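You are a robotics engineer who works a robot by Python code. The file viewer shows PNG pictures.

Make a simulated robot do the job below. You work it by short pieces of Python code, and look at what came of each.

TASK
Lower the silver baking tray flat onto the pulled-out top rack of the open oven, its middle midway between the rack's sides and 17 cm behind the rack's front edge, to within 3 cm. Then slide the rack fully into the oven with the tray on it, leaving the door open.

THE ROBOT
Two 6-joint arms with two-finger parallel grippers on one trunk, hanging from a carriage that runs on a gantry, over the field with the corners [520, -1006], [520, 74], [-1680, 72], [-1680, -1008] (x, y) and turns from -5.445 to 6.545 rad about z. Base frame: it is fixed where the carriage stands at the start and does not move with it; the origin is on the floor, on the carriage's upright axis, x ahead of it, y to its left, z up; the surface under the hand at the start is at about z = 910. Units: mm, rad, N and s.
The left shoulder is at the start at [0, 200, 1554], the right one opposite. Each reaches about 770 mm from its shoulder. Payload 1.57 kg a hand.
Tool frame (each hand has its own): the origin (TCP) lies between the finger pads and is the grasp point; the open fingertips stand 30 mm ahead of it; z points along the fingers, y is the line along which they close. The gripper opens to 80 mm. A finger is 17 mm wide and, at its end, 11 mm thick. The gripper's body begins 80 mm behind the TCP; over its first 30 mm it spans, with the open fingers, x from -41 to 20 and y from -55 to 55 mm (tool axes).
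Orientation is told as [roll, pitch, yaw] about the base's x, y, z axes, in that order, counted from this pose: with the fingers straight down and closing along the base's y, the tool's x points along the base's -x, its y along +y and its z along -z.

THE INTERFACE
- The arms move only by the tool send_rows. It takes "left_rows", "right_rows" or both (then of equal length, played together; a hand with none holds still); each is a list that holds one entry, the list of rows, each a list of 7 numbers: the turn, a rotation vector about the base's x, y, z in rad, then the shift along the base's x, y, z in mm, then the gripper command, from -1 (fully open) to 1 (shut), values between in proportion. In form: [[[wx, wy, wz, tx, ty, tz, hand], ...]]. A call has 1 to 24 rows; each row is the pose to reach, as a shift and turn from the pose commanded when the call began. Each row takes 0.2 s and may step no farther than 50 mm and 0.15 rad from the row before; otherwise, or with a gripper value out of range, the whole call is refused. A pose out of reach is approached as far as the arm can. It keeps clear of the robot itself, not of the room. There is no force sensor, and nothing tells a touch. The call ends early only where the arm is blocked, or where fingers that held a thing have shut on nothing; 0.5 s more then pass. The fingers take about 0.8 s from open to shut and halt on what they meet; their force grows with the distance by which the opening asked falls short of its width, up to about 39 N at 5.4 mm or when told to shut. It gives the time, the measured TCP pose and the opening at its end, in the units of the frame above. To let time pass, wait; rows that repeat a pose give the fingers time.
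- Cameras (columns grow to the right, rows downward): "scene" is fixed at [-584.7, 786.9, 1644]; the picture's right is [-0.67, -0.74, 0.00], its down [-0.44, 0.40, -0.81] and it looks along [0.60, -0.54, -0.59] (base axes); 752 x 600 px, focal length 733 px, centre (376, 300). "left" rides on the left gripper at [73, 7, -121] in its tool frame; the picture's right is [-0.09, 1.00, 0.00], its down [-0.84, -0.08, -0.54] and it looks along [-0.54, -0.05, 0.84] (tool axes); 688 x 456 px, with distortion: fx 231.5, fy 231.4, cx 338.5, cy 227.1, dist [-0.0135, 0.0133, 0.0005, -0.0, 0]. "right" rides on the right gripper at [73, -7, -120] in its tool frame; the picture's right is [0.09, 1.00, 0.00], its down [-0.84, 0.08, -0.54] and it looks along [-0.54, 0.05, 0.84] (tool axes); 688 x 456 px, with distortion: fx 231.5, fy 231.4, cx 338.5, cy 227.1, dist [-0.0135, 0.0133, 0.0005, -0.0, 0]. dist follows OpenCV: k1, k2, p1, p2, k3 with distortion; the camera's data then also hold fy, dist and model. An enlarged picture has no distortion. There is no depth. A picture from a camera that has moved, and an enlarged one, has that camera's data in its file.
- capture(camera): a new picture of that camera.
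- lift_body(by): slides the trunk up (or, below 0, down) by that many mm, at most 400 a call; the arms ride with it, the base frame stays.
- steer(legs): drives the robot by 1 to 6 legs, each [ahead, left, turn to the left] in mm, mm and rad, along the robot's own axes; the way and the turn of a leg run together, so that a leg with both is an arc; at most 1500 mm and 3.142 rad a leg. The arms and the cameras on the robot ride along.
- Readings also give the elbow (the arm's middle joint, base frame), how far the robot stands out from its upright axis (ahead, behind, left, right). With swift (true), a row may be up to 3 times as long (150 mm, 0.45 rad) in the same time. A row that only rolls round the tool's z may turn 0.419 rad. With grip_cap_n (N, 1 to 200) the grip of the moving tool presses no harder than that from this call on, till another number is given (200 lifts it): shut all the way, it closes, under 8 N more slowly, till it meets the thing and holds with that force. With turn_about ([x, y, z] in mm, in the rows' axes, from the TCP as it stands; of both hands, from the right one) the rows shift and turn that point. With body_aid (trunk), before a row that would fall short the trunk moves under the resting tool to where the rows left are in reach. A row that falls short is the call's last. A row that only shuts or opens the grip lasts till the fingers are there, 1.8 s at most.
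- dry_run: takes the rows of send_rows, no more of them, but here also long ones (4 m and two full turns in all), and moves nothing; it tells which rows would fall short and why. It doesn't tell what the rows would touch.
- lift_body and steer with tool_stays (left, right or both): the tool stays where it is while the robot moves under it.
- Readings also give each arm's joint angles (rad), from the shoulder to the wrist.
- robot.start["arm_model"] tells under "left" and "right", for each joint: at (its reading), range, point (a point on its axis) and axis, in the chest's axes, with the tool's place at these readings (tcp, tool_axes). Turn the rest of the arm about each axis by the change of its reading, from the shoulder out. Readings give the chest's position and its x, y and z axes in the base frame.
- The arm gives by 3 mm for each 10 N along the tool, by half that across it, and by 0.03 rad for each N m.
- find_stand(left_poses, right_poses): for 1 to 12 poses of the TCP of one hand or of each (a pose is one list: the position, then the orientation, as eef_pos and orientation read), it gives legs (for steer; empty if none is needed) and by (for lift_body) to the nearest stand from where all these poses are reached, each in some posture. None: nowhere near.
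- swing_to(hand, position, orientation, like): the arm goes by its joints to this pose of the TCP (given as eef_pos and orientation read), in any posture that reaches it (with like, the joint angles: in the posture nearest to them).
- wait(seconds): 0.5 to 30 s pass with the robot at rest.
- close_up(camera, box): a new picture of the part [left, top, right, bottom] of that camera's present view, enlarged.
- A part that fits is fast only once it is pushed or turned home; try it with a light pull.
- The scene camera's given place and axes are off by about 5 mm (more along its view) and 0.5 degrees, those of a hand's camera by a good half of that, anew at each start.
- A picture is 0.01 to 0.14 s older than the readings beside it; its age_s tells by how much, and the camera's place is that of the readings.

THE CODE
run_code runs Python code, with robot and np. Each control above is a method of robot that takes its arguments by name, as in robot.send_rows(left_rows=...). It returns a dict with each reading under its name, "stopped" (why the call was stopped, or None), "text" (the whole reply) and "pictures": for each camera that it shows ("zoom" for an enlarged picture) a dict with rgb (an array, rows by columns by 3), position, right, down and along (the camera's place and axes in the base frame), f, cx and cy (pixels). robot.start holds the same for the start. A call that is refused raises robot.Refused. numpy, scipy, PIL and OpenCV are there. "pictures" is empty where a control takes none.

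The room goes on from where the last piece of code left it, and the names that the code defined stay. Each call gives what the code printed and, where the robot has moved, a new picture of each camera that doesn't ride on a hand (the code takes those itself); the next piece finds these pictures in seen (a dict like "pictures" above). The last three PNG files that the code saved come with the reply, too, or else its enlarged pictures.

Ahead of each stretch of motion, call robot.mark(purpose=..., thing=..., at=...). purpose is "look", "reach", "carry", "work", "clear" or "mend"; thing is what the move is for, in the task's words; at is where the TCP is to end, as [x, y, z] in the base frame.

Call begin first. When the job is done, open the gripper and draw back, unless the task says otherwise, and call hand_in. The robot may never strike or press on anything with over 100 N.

Request:
begin()

```text
The code runs in /workdir/runs/start0.
clock: 0.0
left_eef_pos: [421.1, 199.8, 999.8]
left_orientation: [-0.001, -0.498, 0.0]
left_opening: 80.1
left_joint angles: [0.0, 0.168, 0.0, 1.276, 0.0, -0.942, 0.0]
left_elbow: [84.8, 198.7, 1258.3]
right_eef_pos: [396.2, -34.3, 1000.7]
right_orientation: [-0.001, -0.001, -0.001]
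right_opening: 79.8
right_joint angles: [-0.396, 0.883, 0.0, 0.077, 0.0, -0.96, 0.396]
right_elbow: [234.9, -101.7, 1387.1]
trunk travel left (down, up): [-633.0, 3.0]
robot x, y, heading: [1.8, 1.5, -0.004]
stands out: [444.0, 94.0, 263.0, 282.0]
chest position: [0.4, -0.1, 1552.8]
chest axes: [[1.0, 0.0, 0.0], [0.0, 1.0, 0.0], [0.0, 0.0, 1.0]]
at 0 s; pictures: scene
```

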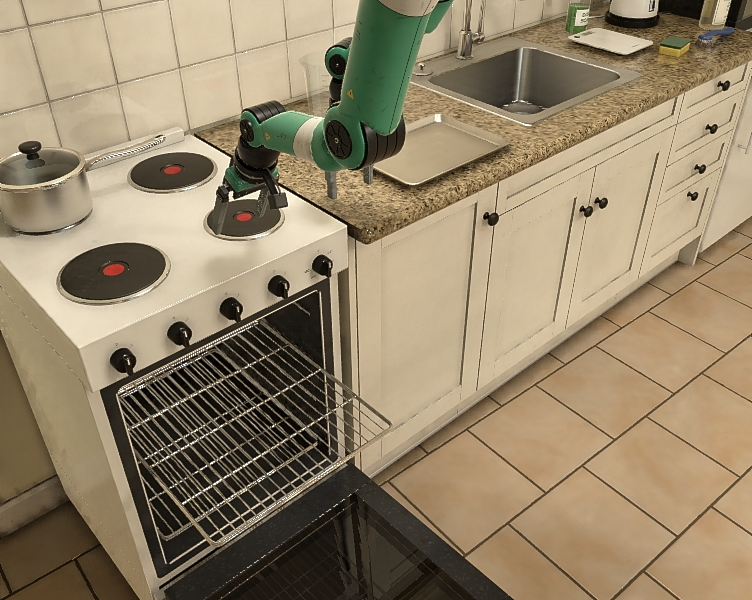

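```python
import json, cv2
from PIL import Image
print(robot.start.keys())
print(robot.start['text'])
print(robot.start['arm_model'])
def save(p,n):
    Image.fromarray(p['rgb']).save(n)
P={}
for c in ['left','right','scene']:
    r=robot.capture(camera=c)
    p=r['pictures'][c]; P[c]=p
    print({k:v for k,v in p.items() if k!='rgb'})
    Image.fromarray(p['rgb']).resize((p['rgb'].shape[1]*2,p['rgb'].shape[0]*2),Image.LANCZOS).save(c+'0.png')
```

```text
dict_keys(['stopped', 'text', 'clock', 'left_eef_pos', 'left_orientation', 'left_opening', 'left_joint angles', 'left_elbow', 'right_eef_pos', 'right_orientation', 'right_opening', 'right_joint angles', 'right_elbow', 'trunk travel left (down, up)', 'robot x, y, heading', 'stands out', 'chest position', 'chest axes', 'pictures', 'arm_model'])
clock: 0.0
left_eef_pos: [421.1, 199.8, 999.8]
left_orientation: [-0.001, -0.498, 0.0]
left_opening: 80.1
left_joint angles: [0.0, 0.168, 0.0, 1.276, 0.0, -0.942, 0.0]
left_elbow: [84.8, 198.7, 1258.3]
right_eef_pos: [396.2, -34.3, 1000.7]
right_orientation: [-0.001, -0.001, -0.001]
right_opening: 79.8
right_joint angles: [-0.396, 0.883, 0.0, 0.077, 0.0, -0.96, 0.396]
right_elbow: [234.9, -101.7, 1387.1]
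trunk travel left (down, up): [-633.0, 3.0]
robot x, y, heading: [1.8, 1.5, -0.004]
stands out: [444.0, 94.0, 263.0, 282.0]
chest position: [0.4, -0.1, 1552.8]
chest axes: [[1.0, 0.0, 0.0], [0.0, 1.0, 0.0], [0.0, 0.0, 1.0]]
{'left': {'at': [0.0, 0.16703, 0.0, 1.27618, 0.0, -0.94318, 0.0], 'range': [[-1.8675, 1.8675], [-1.15192, 2.16421], [0.0, 0.0], [0.03491, 2.56563], [-2.86234, 2.86234], [-0.95993, 2.00713], [-3.00197, 3.00197]], 'point': [[0.0, 199.6, 95.2], [0.0, 199.6, 0.0], [15.1, 199.6, -89.6], [83.3, 199.6, -293.1], [153.7, 199.6, -335.8], [312.3, 199.6, -356.2], [345.8, 199.6, -417.6]], 'axis': [[0.0, 0.0, 1.0], [0.0, -1.0, 0.0], [0.0, 0.0, 0.0], [0.0, -1.0, 0.0], [-0.9919, 0.0, 0.1272], [-0.0001, -1.0, 0.0], [-0.4794, 0.0, 0.8776]], 'slides': [False, False, False, False, False, False, False], 'tcp': [420.1, 199.6, -553.6], 'tool_axes': [[-0.8776, 0.0001, -0.4794], [0.0001, 1.0, 0.0001], [0.4794, 0.0, -0.8776]]}, 'right': {'at': [-0.39584, 0.88349, 0.0, 0.07662, 0.0, -0.95993, 0.39584], 'range': [[-1.8675, 1.8675], [-1.15192, 2.16421], [0.0, 0.0], [0.03491, 2.56563], [-2.86234, 2.86234], [-0.95993, 2.00713], [-3.00197, 3.00197]], 'point': [[0.0, -199.6, 95.2], [0.0, -199.6, 0.0], [64.8, -172.5, -57.6], [235.6, -101.1, -166.3], [274.8, -84.7, -236.8], [395.6, -34.2, -328.5], [395.6, -34.2, -398.5]], 'axis': [[0.0, 0.0, -1.0], [0.3856, -0.9226, 0.0], [0.0, 0.0, 0.0], [0.3856, -0.9226, 0.0], [0.7559, 0.3159, -0.5734], [0.3856, -0.9226, 0.0], [0.0002, 0.0001, -1.0]], 'slides': [False, False, False, False, False, False, False], 'tcp': [395.7, -34.2, -553.5], 'tool_axes': [[-1.0, 0.0, -0.0002], [0.0, 1.0, 0.0001], [0.0002, 0.0001, -1.0]]}}
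{'position': array([ 297.2,  206.5, 1072.1]), 'right': array([0.0814, 0.9956, 0.0452]), 'down': array([ 0.4741, -0.0785,  0.8769]), 'along': array([ 0.8767, -0.0499, -0.4784]), 'f': 231.5, 'cx': 338.5, 'cy': 227.1, 'fy': 231.4, 'dist': array([-0.0135,  0.0133,  0.0005, -0.    ,  0.    ]), 'model': 'radial', 'age_s': 0.049}
{'position': array([ 323.3,  -41.5, 1122. ]), 'right': array([-9.410e-02,  9.955e-01,  5.000e-04]), 'down': array([0.8357, 0.0788, 0.5436]), 'along': array([ 0.541 ,  0.0515, -0.8394]), 'f': 231.5, 'cx': 338.5, 'cy': 227.1, 'fy': 231.4, 'dist': array([-0.0135,  0.0133,  0.0005, -0.    ,  0.    ]), 'model': 'radial', 'age_s': 0.04}
{'position': array([-584.7,  786.9, 1644. ]), 'right': array([-0.6739, -0.7389,  0.    ]), 'down': array([-0.4377,  0.3992, -0.8057]), 'along': array([ 0.5953, -0.5429, -0.5924]), 'f': 733.0, 'cx': 376.0, 'cy': 300.0, 'age_s': 0.045}
at 0 s; pictures: left0.png, right0.png, scene0.png
```

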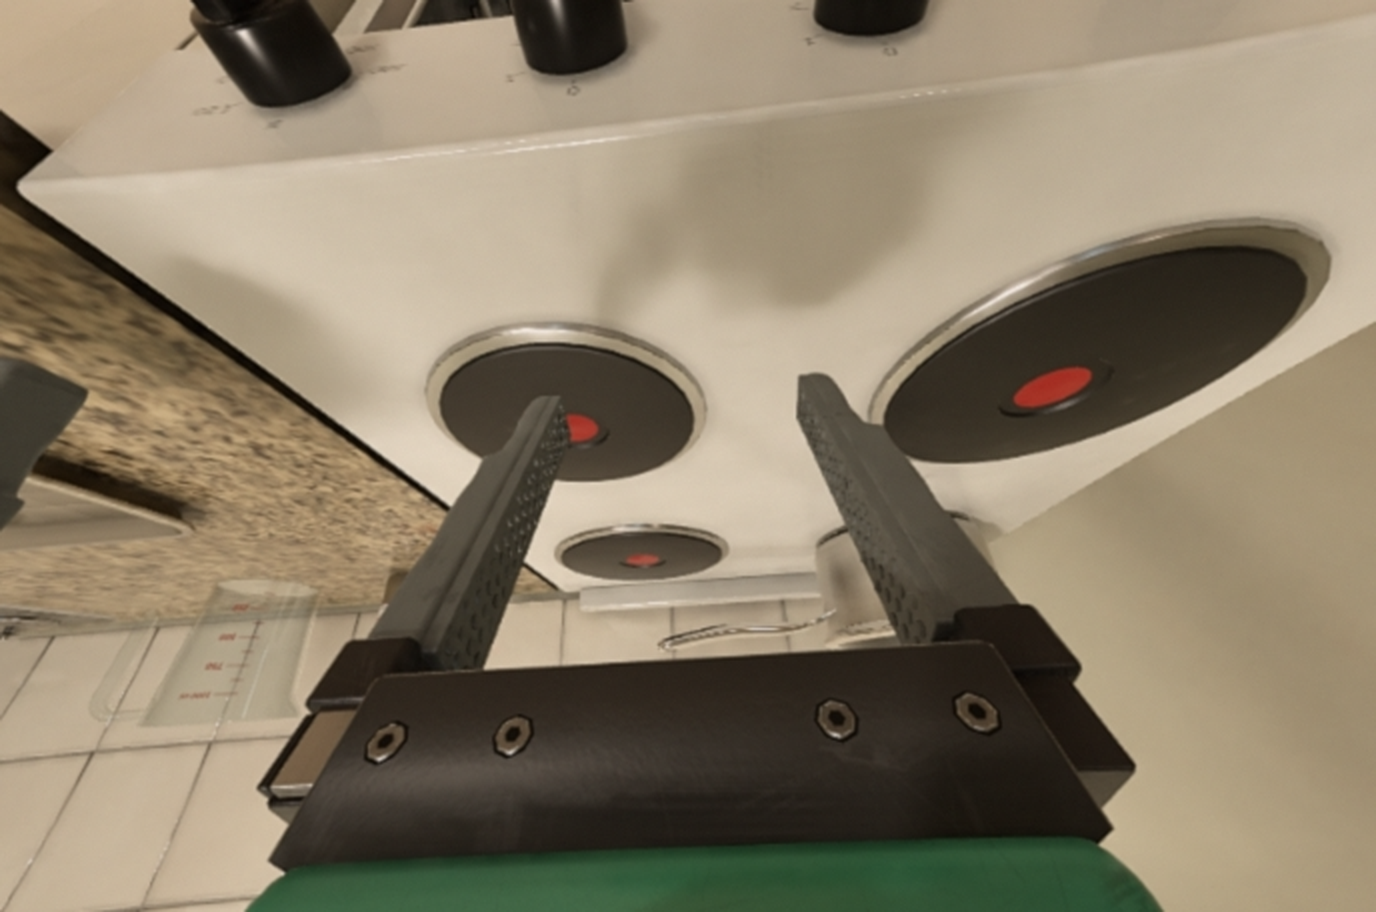

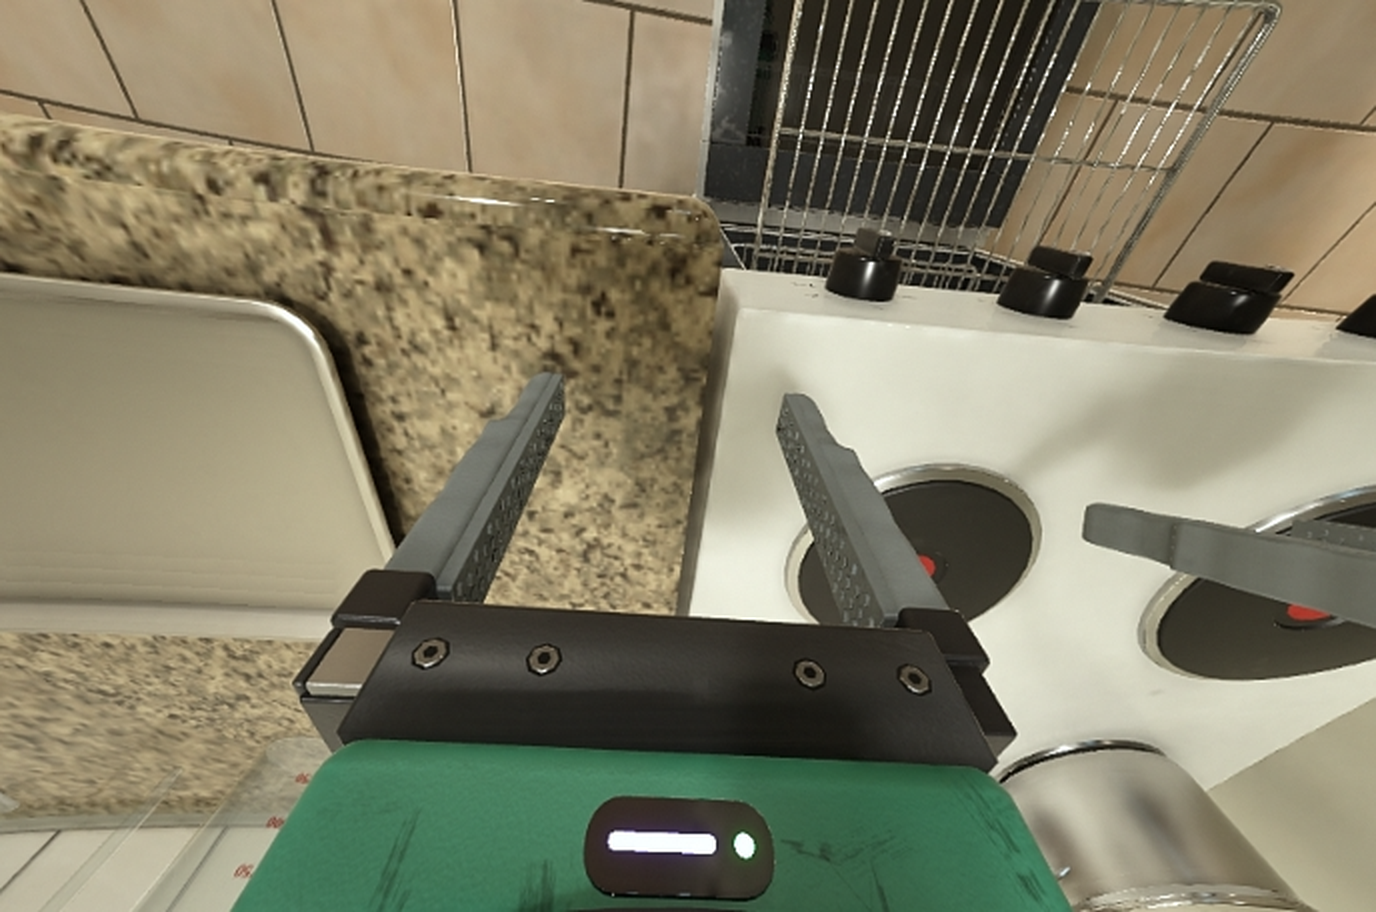

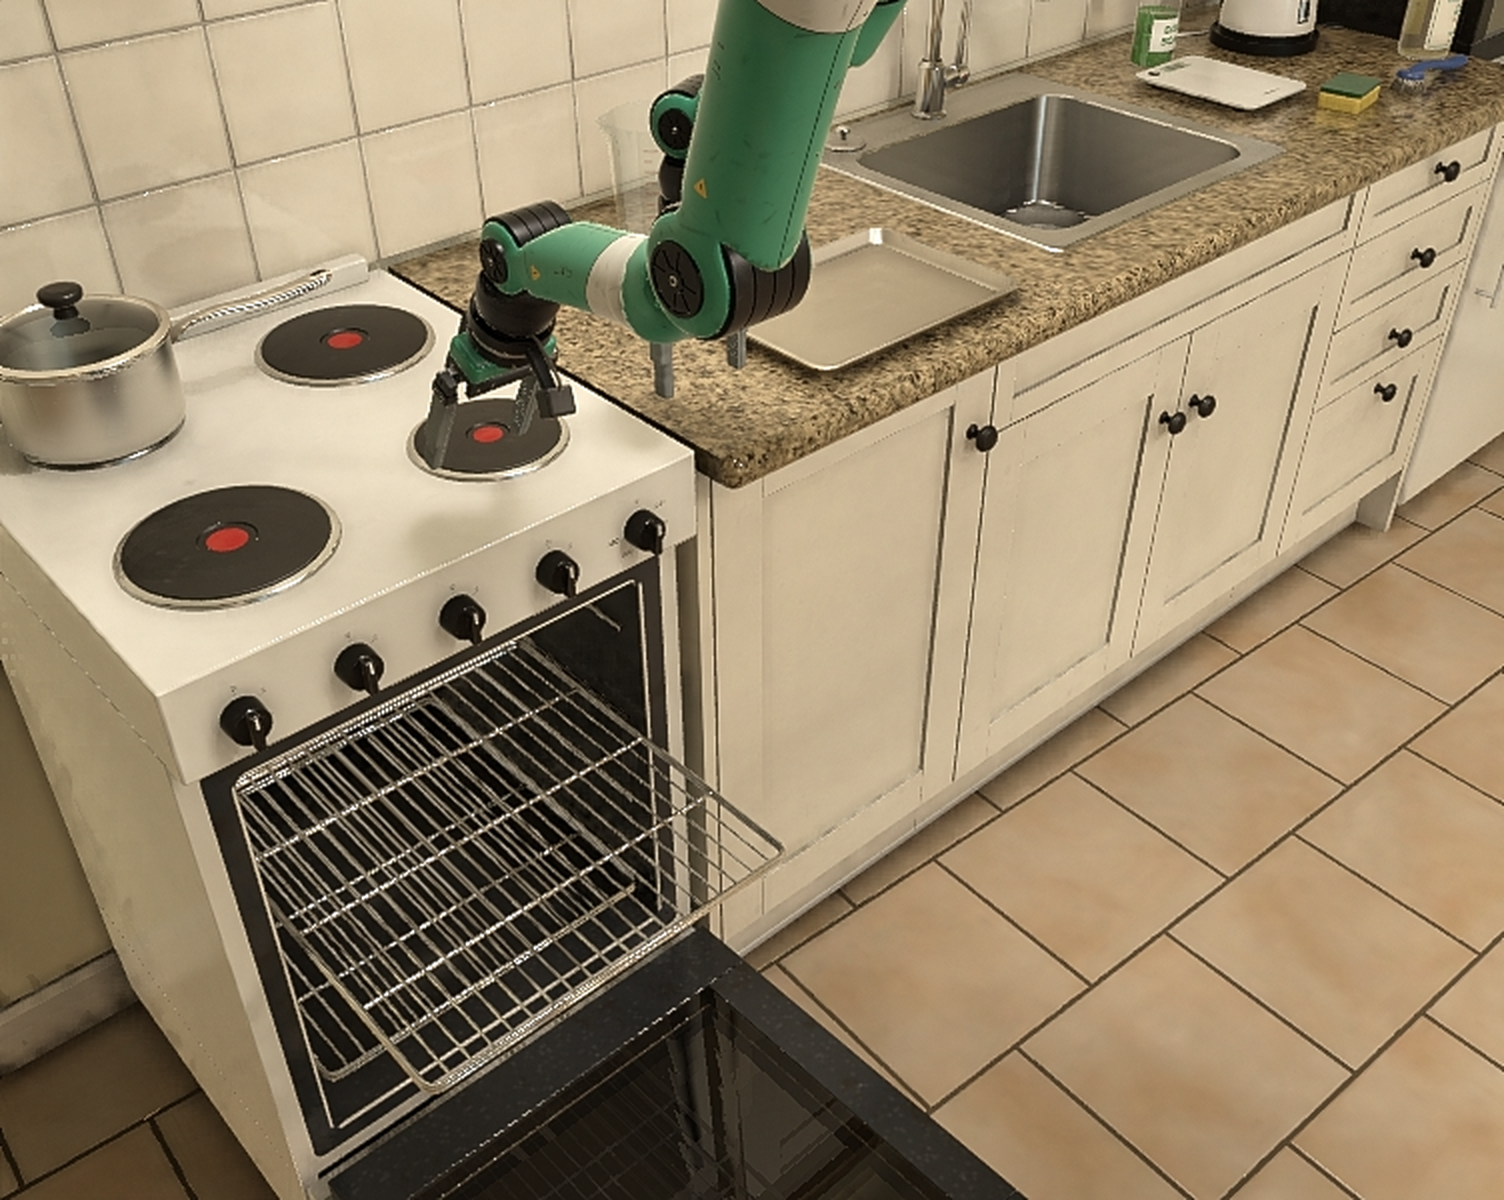

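```python
def ray(p,u,v):
    if 'dist' in p and p.get('dist') is not None:
        K=np.array([[p['f'],0,p['cx']],[0,p.get('fy',p['f']),p['cy']],[0,0,1]])
        x,y=cv2.undistortPoints(np.array([[[u,v]]],float),K,np.array(p['dist'],float))[0,0]
    else:
        x=(u-p['cx'])/p['f']; y=(v-p['cy'])/p.get('fy',p['f'])
    d=np.array(p['along'])+x*np.array(p['right'])+y*np.array(p['down'])
    return np.array(p['position'],float), d/np.linalg.norm(d)
def onz(p,u,v,z):
    o,d=ray(p,u,v); return o+d*(z-o[2])/d[2]
def onax(p,u,v,ax,val):
    o,d=ray(p,u,v); return o+d*(val-o[ax])/d[ax]
def proj(p,X):
    X=np.atleast_2d(np.array(X,float))-p['position']
    c=np.stack([X@p['right'],X@p['down'],X@p['along']],1)
    x=c[:,0]/c[:,2]; y=c[:,1]/c[:,2]
    if 'dist' in p and p.get('dist') is not None:
        k1,k2,p1,p2,k3=p['dist']; r2=x*x+y*y; f=1+k1*r2+k2*r2*r2+k3*r2**3
        x,y=x*f+2*p1*x*y+p2*(r2+2*x*x), y*f+p1*(r2+2*y*y)+2*p2*x*y
    return np.stack([p['cx']+p['f']*x,p['cy']+p.get('fy',p['f'])*y],1)
def tri(*obs):
    A=np.zeros((3,3));b=np.zeros(3);R=[]
    for p,u,v in obs:
        o,d=ray(p,u,v); M=np.eye(3)-np.outer(d,d); A+=M;b+=M@o;R.append((o,M))
    X=np.linalg.solve(A,b)
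    return X,[float(np.linalg.norm(M@(X-o))) for o,M in R]
def zoom(cam,box,name):
    r=robot.close_up(camera=cam,box=box); p=r['pictures']['zoom']; save(p,name)
    print(name,p['rgb'].shape,{k:v for k,v in p.items() if k!='rgb'})
    return p
np.set_printoptions(precision=3,suppress=True)
zt=zoom('scene',[360,90,520,210],'zt.png')
zr=zoom('scene',[100,300,410,560],'zr.png')
zt2=zoom('right',[0,120,240,340],'zt2.png')
```

```text
zt.png (600, 752, 3) {'position': array([-584.7,  786.9, 1644. ]), 'right': array([-0.674, -0.739,  0.   ]), 'down': array([-0.438,  0.399, -0.806]), 'along': array([ 0.595, -0.543, -0.592]), 'f': 3445.3, 'cx': 75.2, 'cy': 1005.0, 'age_s': 0.045}
zr.png (600, 752, 3) {'position': array([-584.7,  786.9, 1644. ]), 'right': array([-0.674, -0.739,  0.   ]), 'down': array([-0.438,  0.399, -0.806]), 'along': array([ 0.595, -0.543, -0.592]), 'f': 1691.6, 'cx': 655.2, 'cy': 0.0, 'age_s': 0.045}
zt2.png (452, 688, 3) {'position': array([ 323.3,  -41.5, 1122. ]), 'right': array([-0.094,  0.996,  0.001]), 'down': array([0.836, 0.079, 0.544]), 'along': array([ 0.541,  0.051, -0.839]), 'f': 474.0, 'cx': 719.6, 'cy': 220.3, 'age_s': 0.04}
at 0 s; pictures: zt.png, zr.png, zt2.png
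```

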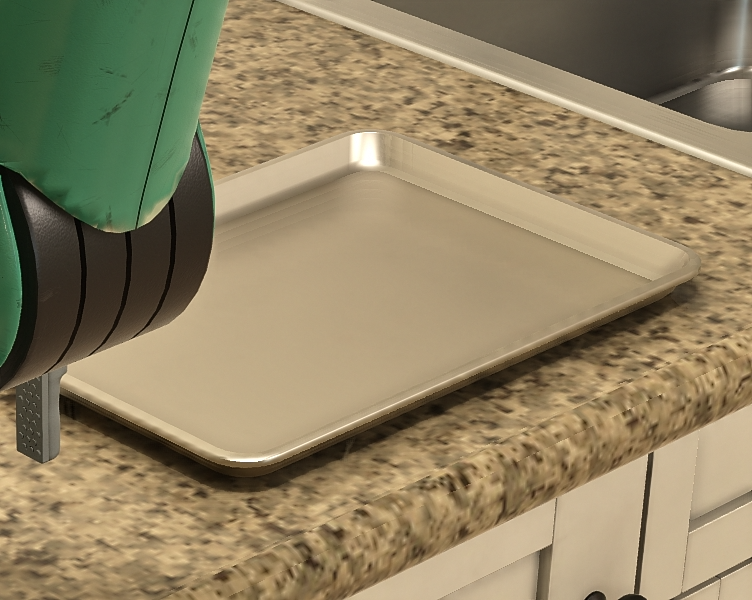

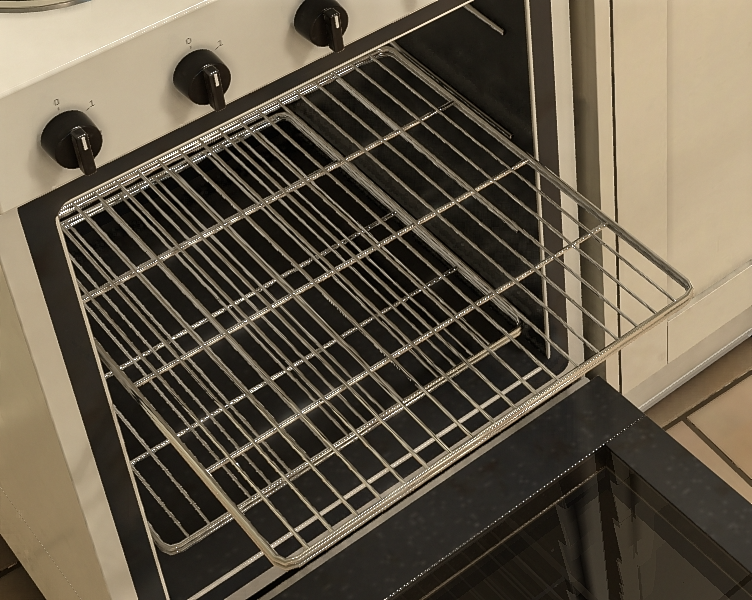

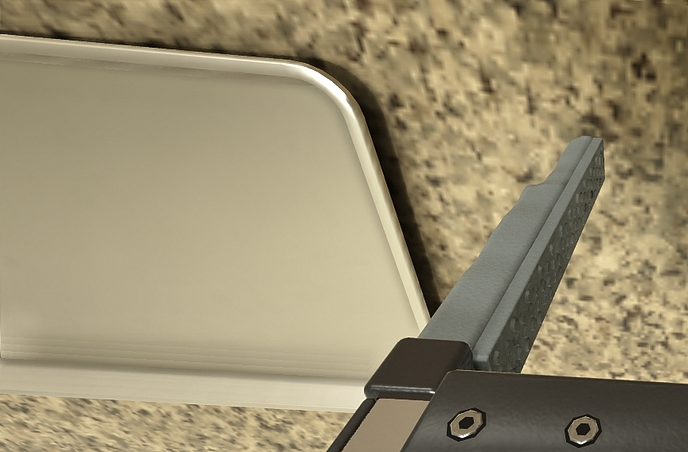

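```python
S=P['scene'];Rr=P['right'];L=P['left']
print('tray corner',tri((zt,243,465),(zt2,338,80)))
print('stove corner R',tri((S,693/2,456/2),(Rr,738/2,308/2),(L,20/2,186/2)))
print('red dot',tri((S,487/2,434/2),(Rr,920/2,567/2),(L,575/2,428/2)))
print('red dot2',tri((S,228/2,539/2),(L,1053/2,387/2)))
print('rack FL',tri((zr,286,566),(Rr,1274/2,6/2)))
for z in (925,935):
  print(z)
  for uv in [(243,467),(700,262),(370,130),(64,390),(200,455),(290,455),(680,280),(215,180),(340,135),(400,134),(685,245)]:
    print(uv,onz(zt,*uv,z))
  for uv in [(0,35),(290,61),(362,115),(430,315),(0,392),(350,412)]:
    print('r',uv,onz(zt2,*uv,z))
z1=zoom('scene',[290,350,410,450],'z1.png')
z2=zoom('scene',[150,470,270,570],'z2.png')
z3=zoom('right',[350,0,688,180],'z3.png')
```

```text
tray corner (array([ 396.688, -204.183,  918.771]), [5.134045345900571, 5.134045345900595])
stove corner R (array([376.76 ,  -9.513, 906.623]), [3.3512727188932563, 3.0875576851449305, 2.353487415865308])
red dot (array([525.14 , 130.94 , 920.223]), [2.000247709880551, 2.477933701142435, 4.352740644950306])
red dot2 (array([520.621, 405.169, 923.721]), [2.2906879957090647, 2.2906879957090727])
rack FL (array([172.719, 472.43 , 549.702]), [0.907616628269884, 0.9076166282698988])
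925
(243, 467) [ 387.392 -201.214  925.   ]
(700, 262) [ 389.917 -523.488  925.   ]
(370, 130) [ 618.277 -524.934  925.   ]
(64, 390) [ 498.213 -193.647  925.   ]
(200, 455) [ 408.677 -195.052  925.   ]
(290, 455) [ 381.386 -224.976  925.   ]
(680, 280) [ 382.979 -499.604  925.   ]
(215, 180) [ 626.201 -416.276  925.   ]
(340, 135) [ 624.334 -508.025  925.   ]
(400, 134) [ 603.588 -532.821  925.   ]
(685, 245) [ 408.093 -533.889  925.   ]
r (0, 35) [ 390.14  -320.459  925.   ]
r (290, 61) [ 389.849 -210.505  925.   ]
r (362, 115) [ 410.739 -188.56   925.   ]
r (430, 315) [ 529.557 -187.27   925.   ]
r (0, 392) [ 625.448 -479.838  925.   ]
r (350, 412) [ 625.932 -261.674  925.   ]
935
(243, 467) [ 373.872 -187.471  935.   ]
(700, 262) [ 376.362 -505.263  935.   ]
(370, 130) [ 601.546 -506.689  935.   ]
(64, 390) [ 483.151 -180.009  935.   ]
(200, 455) [ 394.861 -181.394  935.   ]
(290, 455) [ 367.949 -210.902  935.   ]
(680, 280) [ 369.52  -481.711  935.   ]
(215, 180) [ 609.359 -399.542  935.   ]
(340, 135) [ 607.518 -490.015  935.   ]
(400, 134) [ 587.061 -514.466  935.   ]
(685, 245) [ 394.285 -515.519  935.   ]
r (0, 35) [ 386.747 -306.299  935.   ]
r (290, 61) [ 386.471 -201.926  935.   ]
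r (362, 115) [ 406.301 -181.095  935.   ]
r (430, 315) [ 519.088 -179.871  935.   ]
r (0, 392) [ 610.111 -457.587  935.   ]
r (350, 412) [ 610.57  -250.498  935.   ]
z1.png (600, 752, 3) {'position': array([-584.7,  786.9, 1644. ]), 'right': array([-0.674, -0.739,  0.   ]), 'down': array([-0.438,  0.399, -0.806]), 'along': array([ 0.595, -0.543, -0.592]), 'f': 4398.3, 'cx': 532.0, 'cy': -300.0, 'age_s': 0.045}
z2.png (600, 752, 3) {'position': array([-584.7,  786.9, 1644. ]), 'right': array([-0.674, -0.739,  0.   ]), 'down': array([-0.438,  0.399, -0.806]), 'along': array([ 0.595, -0.543, -0.592]), 'f': 4398.3, 'cx': 1372.0, 'cy': -1020.0, 'age_s': 0.045}
z3.png (452, 688, 3) {'position': array([ 323.3,  -41.5, 1122. ]), 'right': array([-0.094,  0.996,  0.001]), 'down': array([0.836, 0.079, 0.544]), 'along': array([ 0.541,  0.051, -0.839]), 'f': 487.3, 'cx': -24.2, 'cy': 486.3, 'age_s': 0.04}
at 0 s; pictures: z1.png, z2.png, z3.png
```

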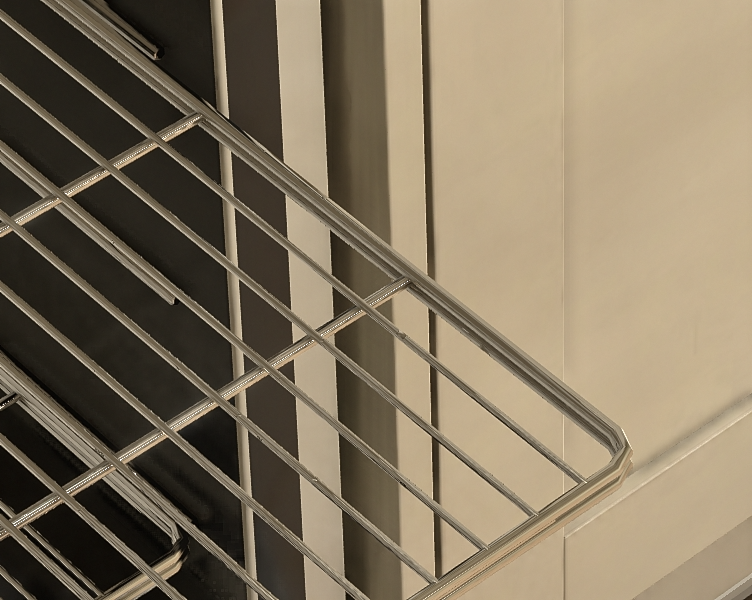

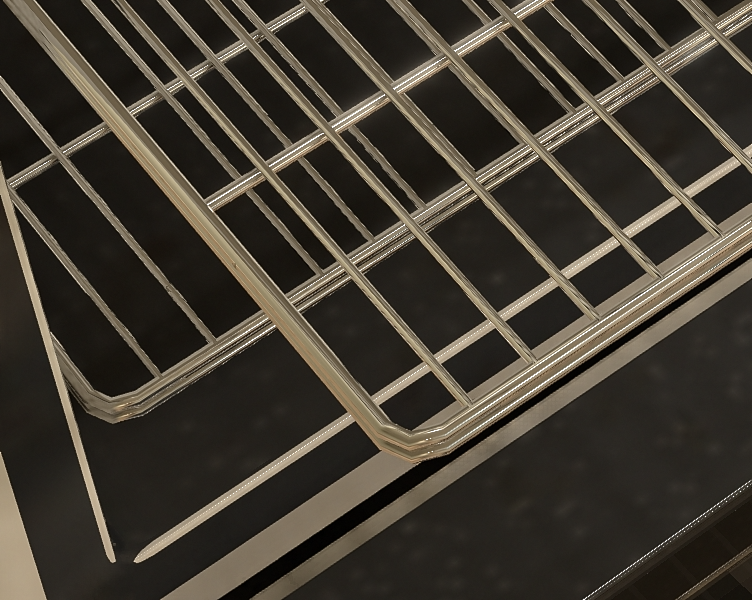

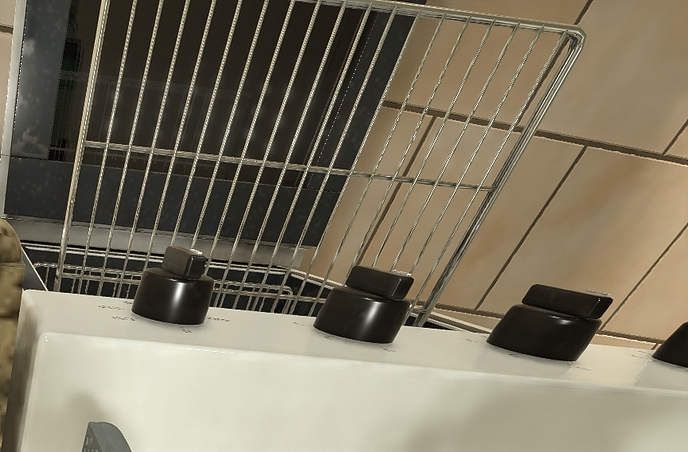

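```python
print('cw1 L',tri((z2,210,205),(z3,497,189)))
print('cw1 R',tri((z1,410,282),(z3,83,144)))
print('FL',tri((z2,408,447),(z3,579,33)))
for z in (545,555):
  print(z)
  for nm,p,uv in [('FR',z1,(626,452)),('front R',z1,(440,595)),('front L',z2,(750,235)),('front L',z2,(470,420)),('left',z2,(20,10)),('cw1R',z1,(410,282)),('cw2R',z1,(203,117)),('cw3R',zr,(455,103)),('BR',zr,(385,50)),('cw2L',zr,(133,386)),('cw1L',zr,(205,472))]:
    print(nm,onz(p,*uv,z))
for nm,uv in [('stove FL',(160/2,697/2)),('stove FR',(693/2,456/2)),('counter corner',(735/2,465/2))]:
    print(nm,onz(S,*uv,910))
for nm,uv in [('panel BL',(186/2,783/2)),('panel BR',(695/2,537/2))]:
    print(nm,onax(S,*uv,0,375))
print('knob',tri((S,659/2,538/2),(Rr,874/2,238/2)))
z4=zoom('scene',[250,240,370,370],'z4.png')
z5=zoom('scene',[70,330,220,450],'z5.png')
z6=zoom('scene',[385,150,450,200],'z6.png')
```

```text
cw1 L (array([287.321, 472.891, 555.038]), [3.267992094213966, 3.2679920942139575])
cw1 R (array([288.7  ,  55.647, 550.793]), [4.8441875675533685, 4.844187567553368])
FL (array([173.291, 472.459, 550.953]), [0.20028421097825425, 0.20028421097837462])
545
FR [177.004  48.711 545.   ]
front R [171.355 138.54  545.   ]
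front L [171.371 353.206 545.   ]
front L [172.881 452.305 545.   ]
left [400.148 474.142 545.   ]
cw1R [289.569  48.618 545.   ]
cw2R [408.182  47.787 545.   ]
cw3R [526.201  48.227 545.   ]
BR [645.902  50.192 545.   ]
cw2L [411.241 470.178 545.   ]
cw1L [292.822 471.052 545.   ]
555
FR [170.073  55.428 555.   ]
front R [164.475 144.44  555.   ]
front L [164.492 357.153 555.   ]
front L [165.988 455.35  555.   ]
left [391.187 476.988 555.   ]
cw1R [281.614  55.335 555.   ]
cw2R [399.148  54.513 555.   ]
cw3R [516.093  54.948 555.   ]
BR [634.705  56.896 555.   ]
cw2L [402.179 473.06  555.   ]
cw1L [284.837 473.926 555.   ]
stove FL [368.42  538.974 910.   ]
stove FR [366.895  -3.038 910.   ]
counter corner [326.659 -22.011 910.   ]
panel BL [375.    537.893 813.566]
panel BR [375.     -9.452 808.005]
knob (array([347.092,  63.192, 854.995]), [3.585000824205456, 3.585000824205345])
z4.png (600, 752, 3) {'position': array([-584.7,  786.9, 1644. ]), 'right': array([-0.674, -0.739,  0.   ]), 'down': array([-0.438,  0.399, -0.806]), 'along': array([ 0.595, -0.543, -0.592]), 'f': 3383.3, 'cx': 680.6, 'cy': 276.9, 'age_s': 0.045}
z5.png (600, 752, 3) {'position': array([-584.7,  786.9, 1644. ]), 'right': array([-0.674, -0.739,  0.   ]), 'down': array([-0.438,  0.399, -0.806]), 'along': array([ 0.595, -0.543, -0.592]), 'f': 3665.2, 'cx': 1531.0, 'cy': -150.0, 'age_s': 0.045}
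z6.png (600, 752, 3) {'position': array([-584.7,  786.9, 1644. ]), 'right': array([-0.674, -0.739,  0.   ]), 'down': array([-0.438,  0.399, -0.806]), 'along': array([ 0.595, -0.543, -0.592]), 'f': 8480.8, 'cx': -104.1, 'cy': 1746.2, 'age_s': 0.045}
at 0 s; pictures: z4.png, z5.png, z6.png
```

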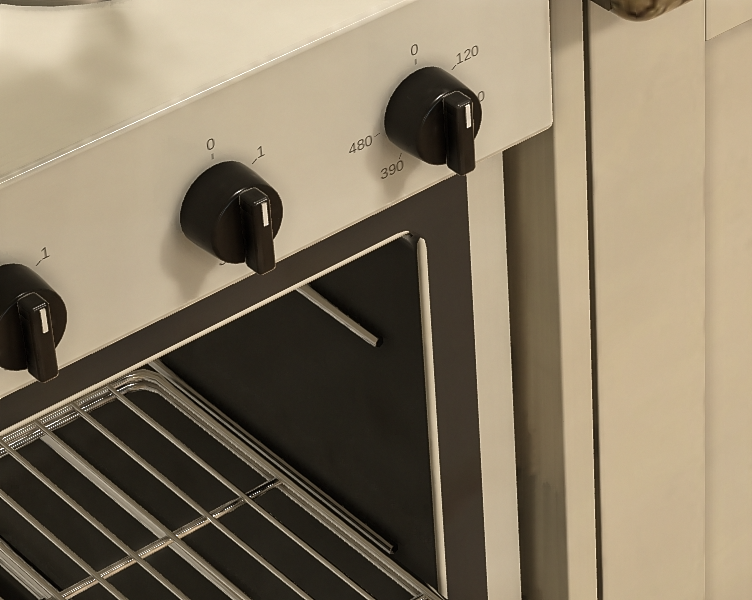

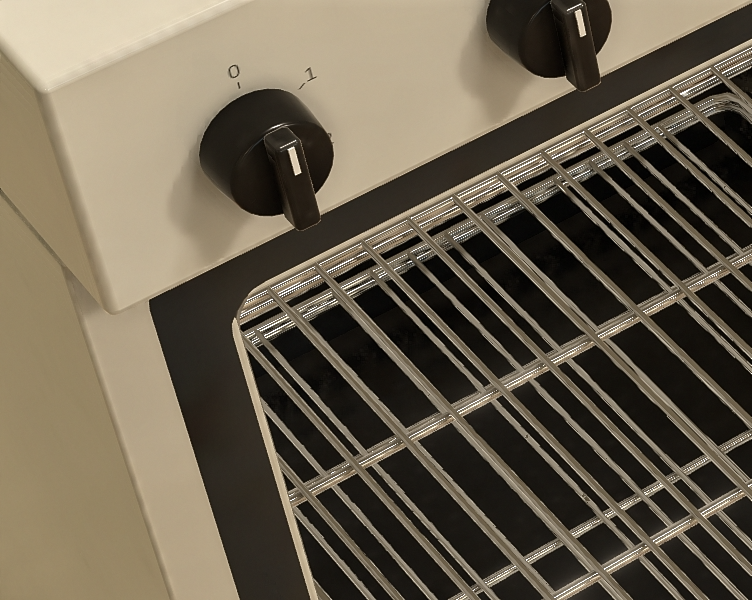

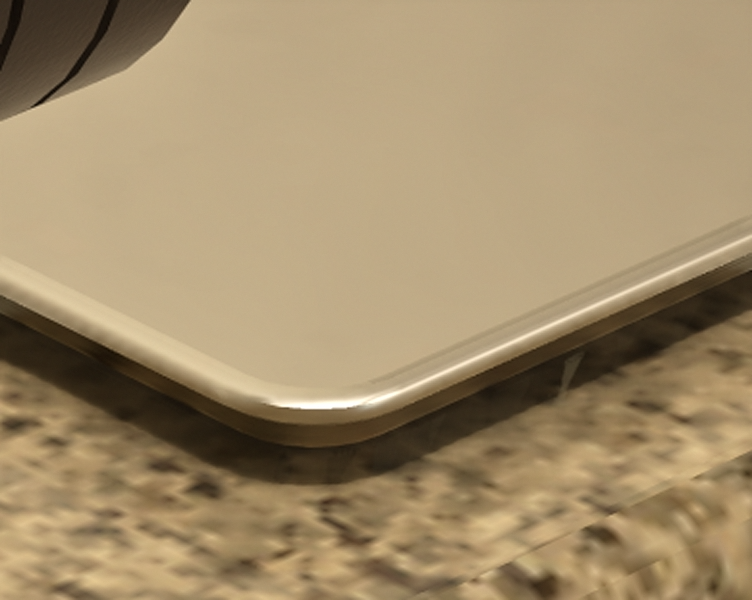

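```python
from scipy.spatial.transform import Rotation as Rot
from scipy.optimize import least_squares
print('lower rack FL',onax(z2,112,412,1,472.4),'FR',onax(z1,182,556,1,52))
print('opening TR',onax(z4,418,236,1,45),'rail end',onax(z4,380,341,1,50),onax(z4,393,549,1,50))
for uv in [(365,168),(655,281),(500,217),(215,226),(300,190)]:
    print('floor',uv,onz(zt,*uv,905))
AM=robot.start['arm_model']
R0=np.diag([-1.,1,-1])
def Rof(rpy): return Rot.from_euler('xyz',rpy).as_matrix()@R0
def rpyof(R): return Rot.from_matrix(R@R0.T).as_euler('xyz')
def fk(h,q):
    m=AM[h]; R=np.eye(3); t=np.zeros(3); pts=[]
    for i in range(7):
        a=np.array(m['axis'][i]);p=np.array(m['point'][i]); pts.append(R@p+t)
        if np.linalg.norm(a)<.5: continue
        Ri=Rot.from_rotvec(a/np.linalg.norm(a)*(q[i]-m['at'][i])).as_matrix()
        t=R@(p-Ri@p)+t; R=R@Ri
    return R@np.array(m['tcp'])+t, R@np.array(m['tool_axes']).T, pts
def ik(h,pos,rpy,chest,q0=None):
    m=AM[h]; idx=[0,1,3,4,5,6]; rg=np.array(m['range'])[idx]
    q0=np.array([0,.2,0,1.2,0,-.7,0.]) if q0 is None else np.array(q0)
    Rt=Rof(rpy); pt=np.array(pos)-np.array(chest)
    def f(x):
        q=np.zeros(7);q[idx]=x;p,R,_=fk(h,q)
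        return np.r_[p-pt,200*Rot.from_matrix(R@Rt.T).as_rotvec()]
    s=least_squares(f,np.clip(q0[idx],rg[:,0]+1e-4,rg[:,1]-1e-4),bounds=(rg[:,0],rg[:,1]))
    q=np.zeros(7);q[idx]=s.x
    pts=fk(h,q)[2]
    return q,round(float(np.linalg.norm(s.fun)),1),(pts[3]+chest).round(),(pts[5]+chest).round()
print(rpyof(fk('left',robot.start['left_joint angles'])[1]))
for pit in (-0.5,-0.6):
  print('pitch',pit)
  for nm,c,ch in [('pre',[490,-357,1000],[0,-357,1553]),('grasp',[490,-357,942],[0,-357,1553]),('grasp',[490,-357,942],[0,-450,1553]),('lift',[490,-357,1020],[0,-357,1553]),
     ('front',[170,262,1020],[-250,70,1553]),('down',[170,262,640],[-250,70,1253]),('place',[326,262,585],[-250,70,1253]),('place',[326,262,585],[-200,70,1173]),('down',[170,262,640],[-200,70,1173])]:
    for h,s in (('left',1),('right',-1)):
        print(nm,h,*ik(h,np.array(c)+[0,s*165,0],[0,pit,0],np.array(ch)))
```

```text
lower rack FL [424.576 472.4   308.317] FR [434.701  52.    289.227]
opening TR [403.083  45.    762.48 ] rail end [430.205  50.    690.624] [430.85   50.    562.958]
floor (365, 168) [ 616.867 -521.017  905.   ]
floor (655, 281) [ 417.666 -525.092  905.   ]
floor (500, 217) [ 524.045 -526.44   905.   ]
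floor (215, 226) [ 616.72  -407.714  905.   ]
floor (300, 190) [ 619.725 -473.943  905.   ]
[ 0.    -0.502 -0.   ]
pitch -0.5
pre left [-0.09   0.48   0.     0.787 -0.062 -0.769  0.124] 0.0 [ 169. -173. 1300.] [ 382. -192. 1197.]
pre right [-0.09   0.479  0.     0.788 -0.062 -0.77   0.124] 0.0 [ 169. -541. 1300.] [ 382. -522. 1197.]
grasp left [-0.088  0.628  0.     0.251 -0.108 -0.358  0.177] 21.3 [ 204. -175. 1328.] [ 364. -189. 1152.]
grasp right [-0.088  0.628  0.     0.251 -0.108 -0.358  0.177] 21.2 [ 204. -539. 1328.] [ 364. -525. 1152.]
grasp left [ 0.147  0.631  0.     0.251  0.176 -0.365 -0.293] 23.1 [ 204. -220. 1328.] [ 362. -197. 1153.]
grasp right [-0.31   0.647  0.     0.251 -0.33  -0.395  0.575] 33.4 [ 199. -586. 1331.] [ 354. -536. 1159.]
lift left [-0.09   0.437  0.     0.952 -0.056 -0.892  0.114] 0.0 [ 158. -172. 1293.] [ 382. -192. 1217.]
lift right [-0.09   0.437  0.     0.953 -0.056 -0.892  0.114] 0.0 [ 158. -542. 1293.] [ 382. -522. 1217.]
front left [ 0.463  0.28   0.     1.157  0.261 -0.96  -0.556] 10.6 [-146.  321. 1271.] [  58.  423. 1207.]
front right [-0.627  0.453  0.     0.906 -0.351 -0.96   0.77 ] 4.5 [-118.  -34. 1295.] [  62.   96. 1213.]
down left [ 0.467  0.589  0.     0.251  0.529 -0.439 -0.903] 0.8 [ -75.  358. 1020.] [ 62. 427. 838.]
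down right [-0.612  0.626  0.     0.251 -0.558 -0.488  1.047] 22.7 [ -83.  -12. 1027.] [ 48.  80. 851.]
place left [ 0.298  0.661  0.     0.251  0.265 -0.317 -0.502] 134.5 [ -47.  332. 1034.] [111. 380. 864.]
place right [-0.414  0.68   0.     0.251 -0.332 -0.336  0.66 ] 151.0 [ -52.  -42. 1039.] [103.  25. 872.]
place left [ 0.344  0.718  0.     0.251  0.311 -0.441 -0.577] 47.7 [ 11. 345. 967.] [176. 404. 806.]
place right [-0.471  0.739  0.     0.251 -0.377 -0.462  0.741] 66.9 [  4. -26. 972.] [163.  55. 815.]
down left [ 0.526  0.089  0.     1.381  0.286 -0.96  -0.617] 21.0 [-148.  300.  874.] [ 52. 416. 817.]
down right [-0.699  0.254  0.     1.151 -0.377 -0.96   0.833] 21.9 [-117.  -60.  888.] [ 56.  86. 817.]
pitch -0.6
pre left [-0.095  0.406  0.     0.861 -0.086 -0.671  0.146] 0.0 [ 150. -172. 1288.] [ 363. -192. 1186.]
pre right [-0.095  0.405  0.     0.862 -0.086 -0.671  0.146] 0.0 [ 150. -542. 1288.] [ 363. -522. 1186.]
grasp left [-0.092  0.595  0.     0.251 -0.198 -0.243  0.268] 17.9 [ 197. -176. 1321.] [ 350. -190. 1140.]
grasp right [-0.092  0.595  0.     0.251 -0.198 -0.243  0.268] 17.8 [ 197. -538. 1321.] [ 350. -524. 1140.]
grasp left [ 0.154  0.598  0.     0.251  0.314 -0.256 -0.431] 19.8 [ 196. -220. 1322.] [ 349. -196. 1141.]
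grasp right [-0.323  0.617  0.     0.251 -0.528 -0.311  0.773] 30.4 [ 192. -585. 1325.] [ 342. -535. 1148.]
lift left [-0.095  0.367  0.     1.017 -0.076 -0.787  0.132] 0.0 [ 139. -171. 1282.] [ 363. -192. 1206.]
lift right [-0.095  0.366  0.     1.017 -0.076 -0.787  0.132] 0.0 [ 139. -543. 1282.] [ 363. -522. 1206.]
front left [ 0.493  0.235  0.     1.219  0.337 -0.94  -0.621] 0.0 [-159.  318. 1266.] [  43.  427. 1206.]
front right [-0.658  0.393  0.     0.974 -0.449 -0.922  0.851] 0.0 [-134.  -40. 1286.] [  43.   97. 1206.]
down left [ 0.493  0.507  0.     0.353  0.727 -0.414 -1.101] 0.0 [ -95.  353. 1004.] [ 43. 427. 826.]
down right [-0.639  0.597  0.     0.251 -0.788 -0.445  1.28 ] 21.5 [ -91.  -12. 1021.] [ 33.  80. 841.]
place left [ 0.304  0.644  0.     0.251  0.39  -0.261 -0.621] 132.1 [ -51.  332. 1031.] [104. 381. 858.]
place right [-0.421  0.666  0.     0.251 -0.467 -0.289  0.787] 148.8 [ -55.  -42. 1035.] [ 96.  26. 866.]
place left [ 0.357  0.691  0.     0.251  0.468 -0.364 -0.731] 43.8 [  5. 346. 961.] [165. 406. 796.]
place right [-0.485  0.716  0.     0.251 -0.535 -0.402  0.892] 63.5 [ -2. -25. 967.] [153.  56. 806.]
down left [ 0.567  0.065  0.     1.417  0.373 -0.96  -0.695] 7.4 [-155.  298.  873.] [ 40. 422. 819.]
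down right [-0.741  0.22   0.     1.196 -0.475 -0.96   0.916] 10.9 [-127.  -63.  885.] [ 40.  90. 815.]
at 0 s; pictures: none, as the robot has not moved
```

```python
for pit in (-0.7,):
  for nm,c,ch in [('pre',[492,-357,1000],[50,-357,1553]),('grasp',[492,-357,935],[50,-357,1553]),('lift',[492,-357,1020],[50,-357,1553])]:
    for h,s in (('left',1),):
        print(nm,h,*ik(h,np.array(c)+[0,s*165,0],[0,pit,0],np.array(ch)))
robot.mark(purpose='reach',thing='silver baking tray',at=[492,-190,940])
r=robot.steer(legs=[[50,-357,0]])
print(r['text'])
def cap(tag):
    out={}
    for c in ['left','right']:
        p=robot.capture(camera=c)['pictures'][c]; out[c]=p
        Image.fromarray(p['rgb']).resize((1376,912),Image.LANCZOS).save(f'{c}_{tag}.png')
    return out
P1=cap('1')
```

```text
pre left [-0.116  0.149  0.     1.191 -0.124 -0.647  0.188] 0.0 [ 127. -166. 1258.] [ 347. -192. 1172.]
grasp left [-0.116  0.358  0.     0.532 -0.371 -0.207  0.453] 0.0 [ 187. -173. 1281.] [ 347. -192. 1107.]
lift left [-0.116  0.124  0.     1.313 -0.11  -0.743  0.17 ] 0.0 [ 120. -166. 1257.] [ 347. -192. 1192.]
clock: 2.4
left_eef_pos: [469.8, -161.7, 1000.1]
left_orientation: [0.0, -0.499, -0.014]
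left_opening: 80.1
left_joint angles: [0.0, 0.168, 0.0, 1.276, 0.0, -0.942, 0.0]
left_elbow: [131.2, -154.6, 1260.2]
right_eef_pos: [442.9, -395.7, 1000.3]
right_orientation: [-0.001, 0.001, -0.014]
right_opening: 79.8
right_joint angles: [-0.396, 0.883, 0.0, 0.077, 0.0, -0.96, 0.396]
right_elbow: [279.8, -460.8, 1385.9]
trunk travel left (down, up): [-633.0, 3.0]
robot x, y, heading: [50.0, -351.0, -0.013]
stands out: [444.0, 94.0, 263.0, 282.0]
chest position: [45.8, -356.2, 1554.2]
chest axes: [[0.9999, -0.014, 0.0], [0.014, 0.9999, 0.0], [0.0, 0.0, 1.0]]
at 2 s; pictures: scene, left_1.png, right_1.png
```

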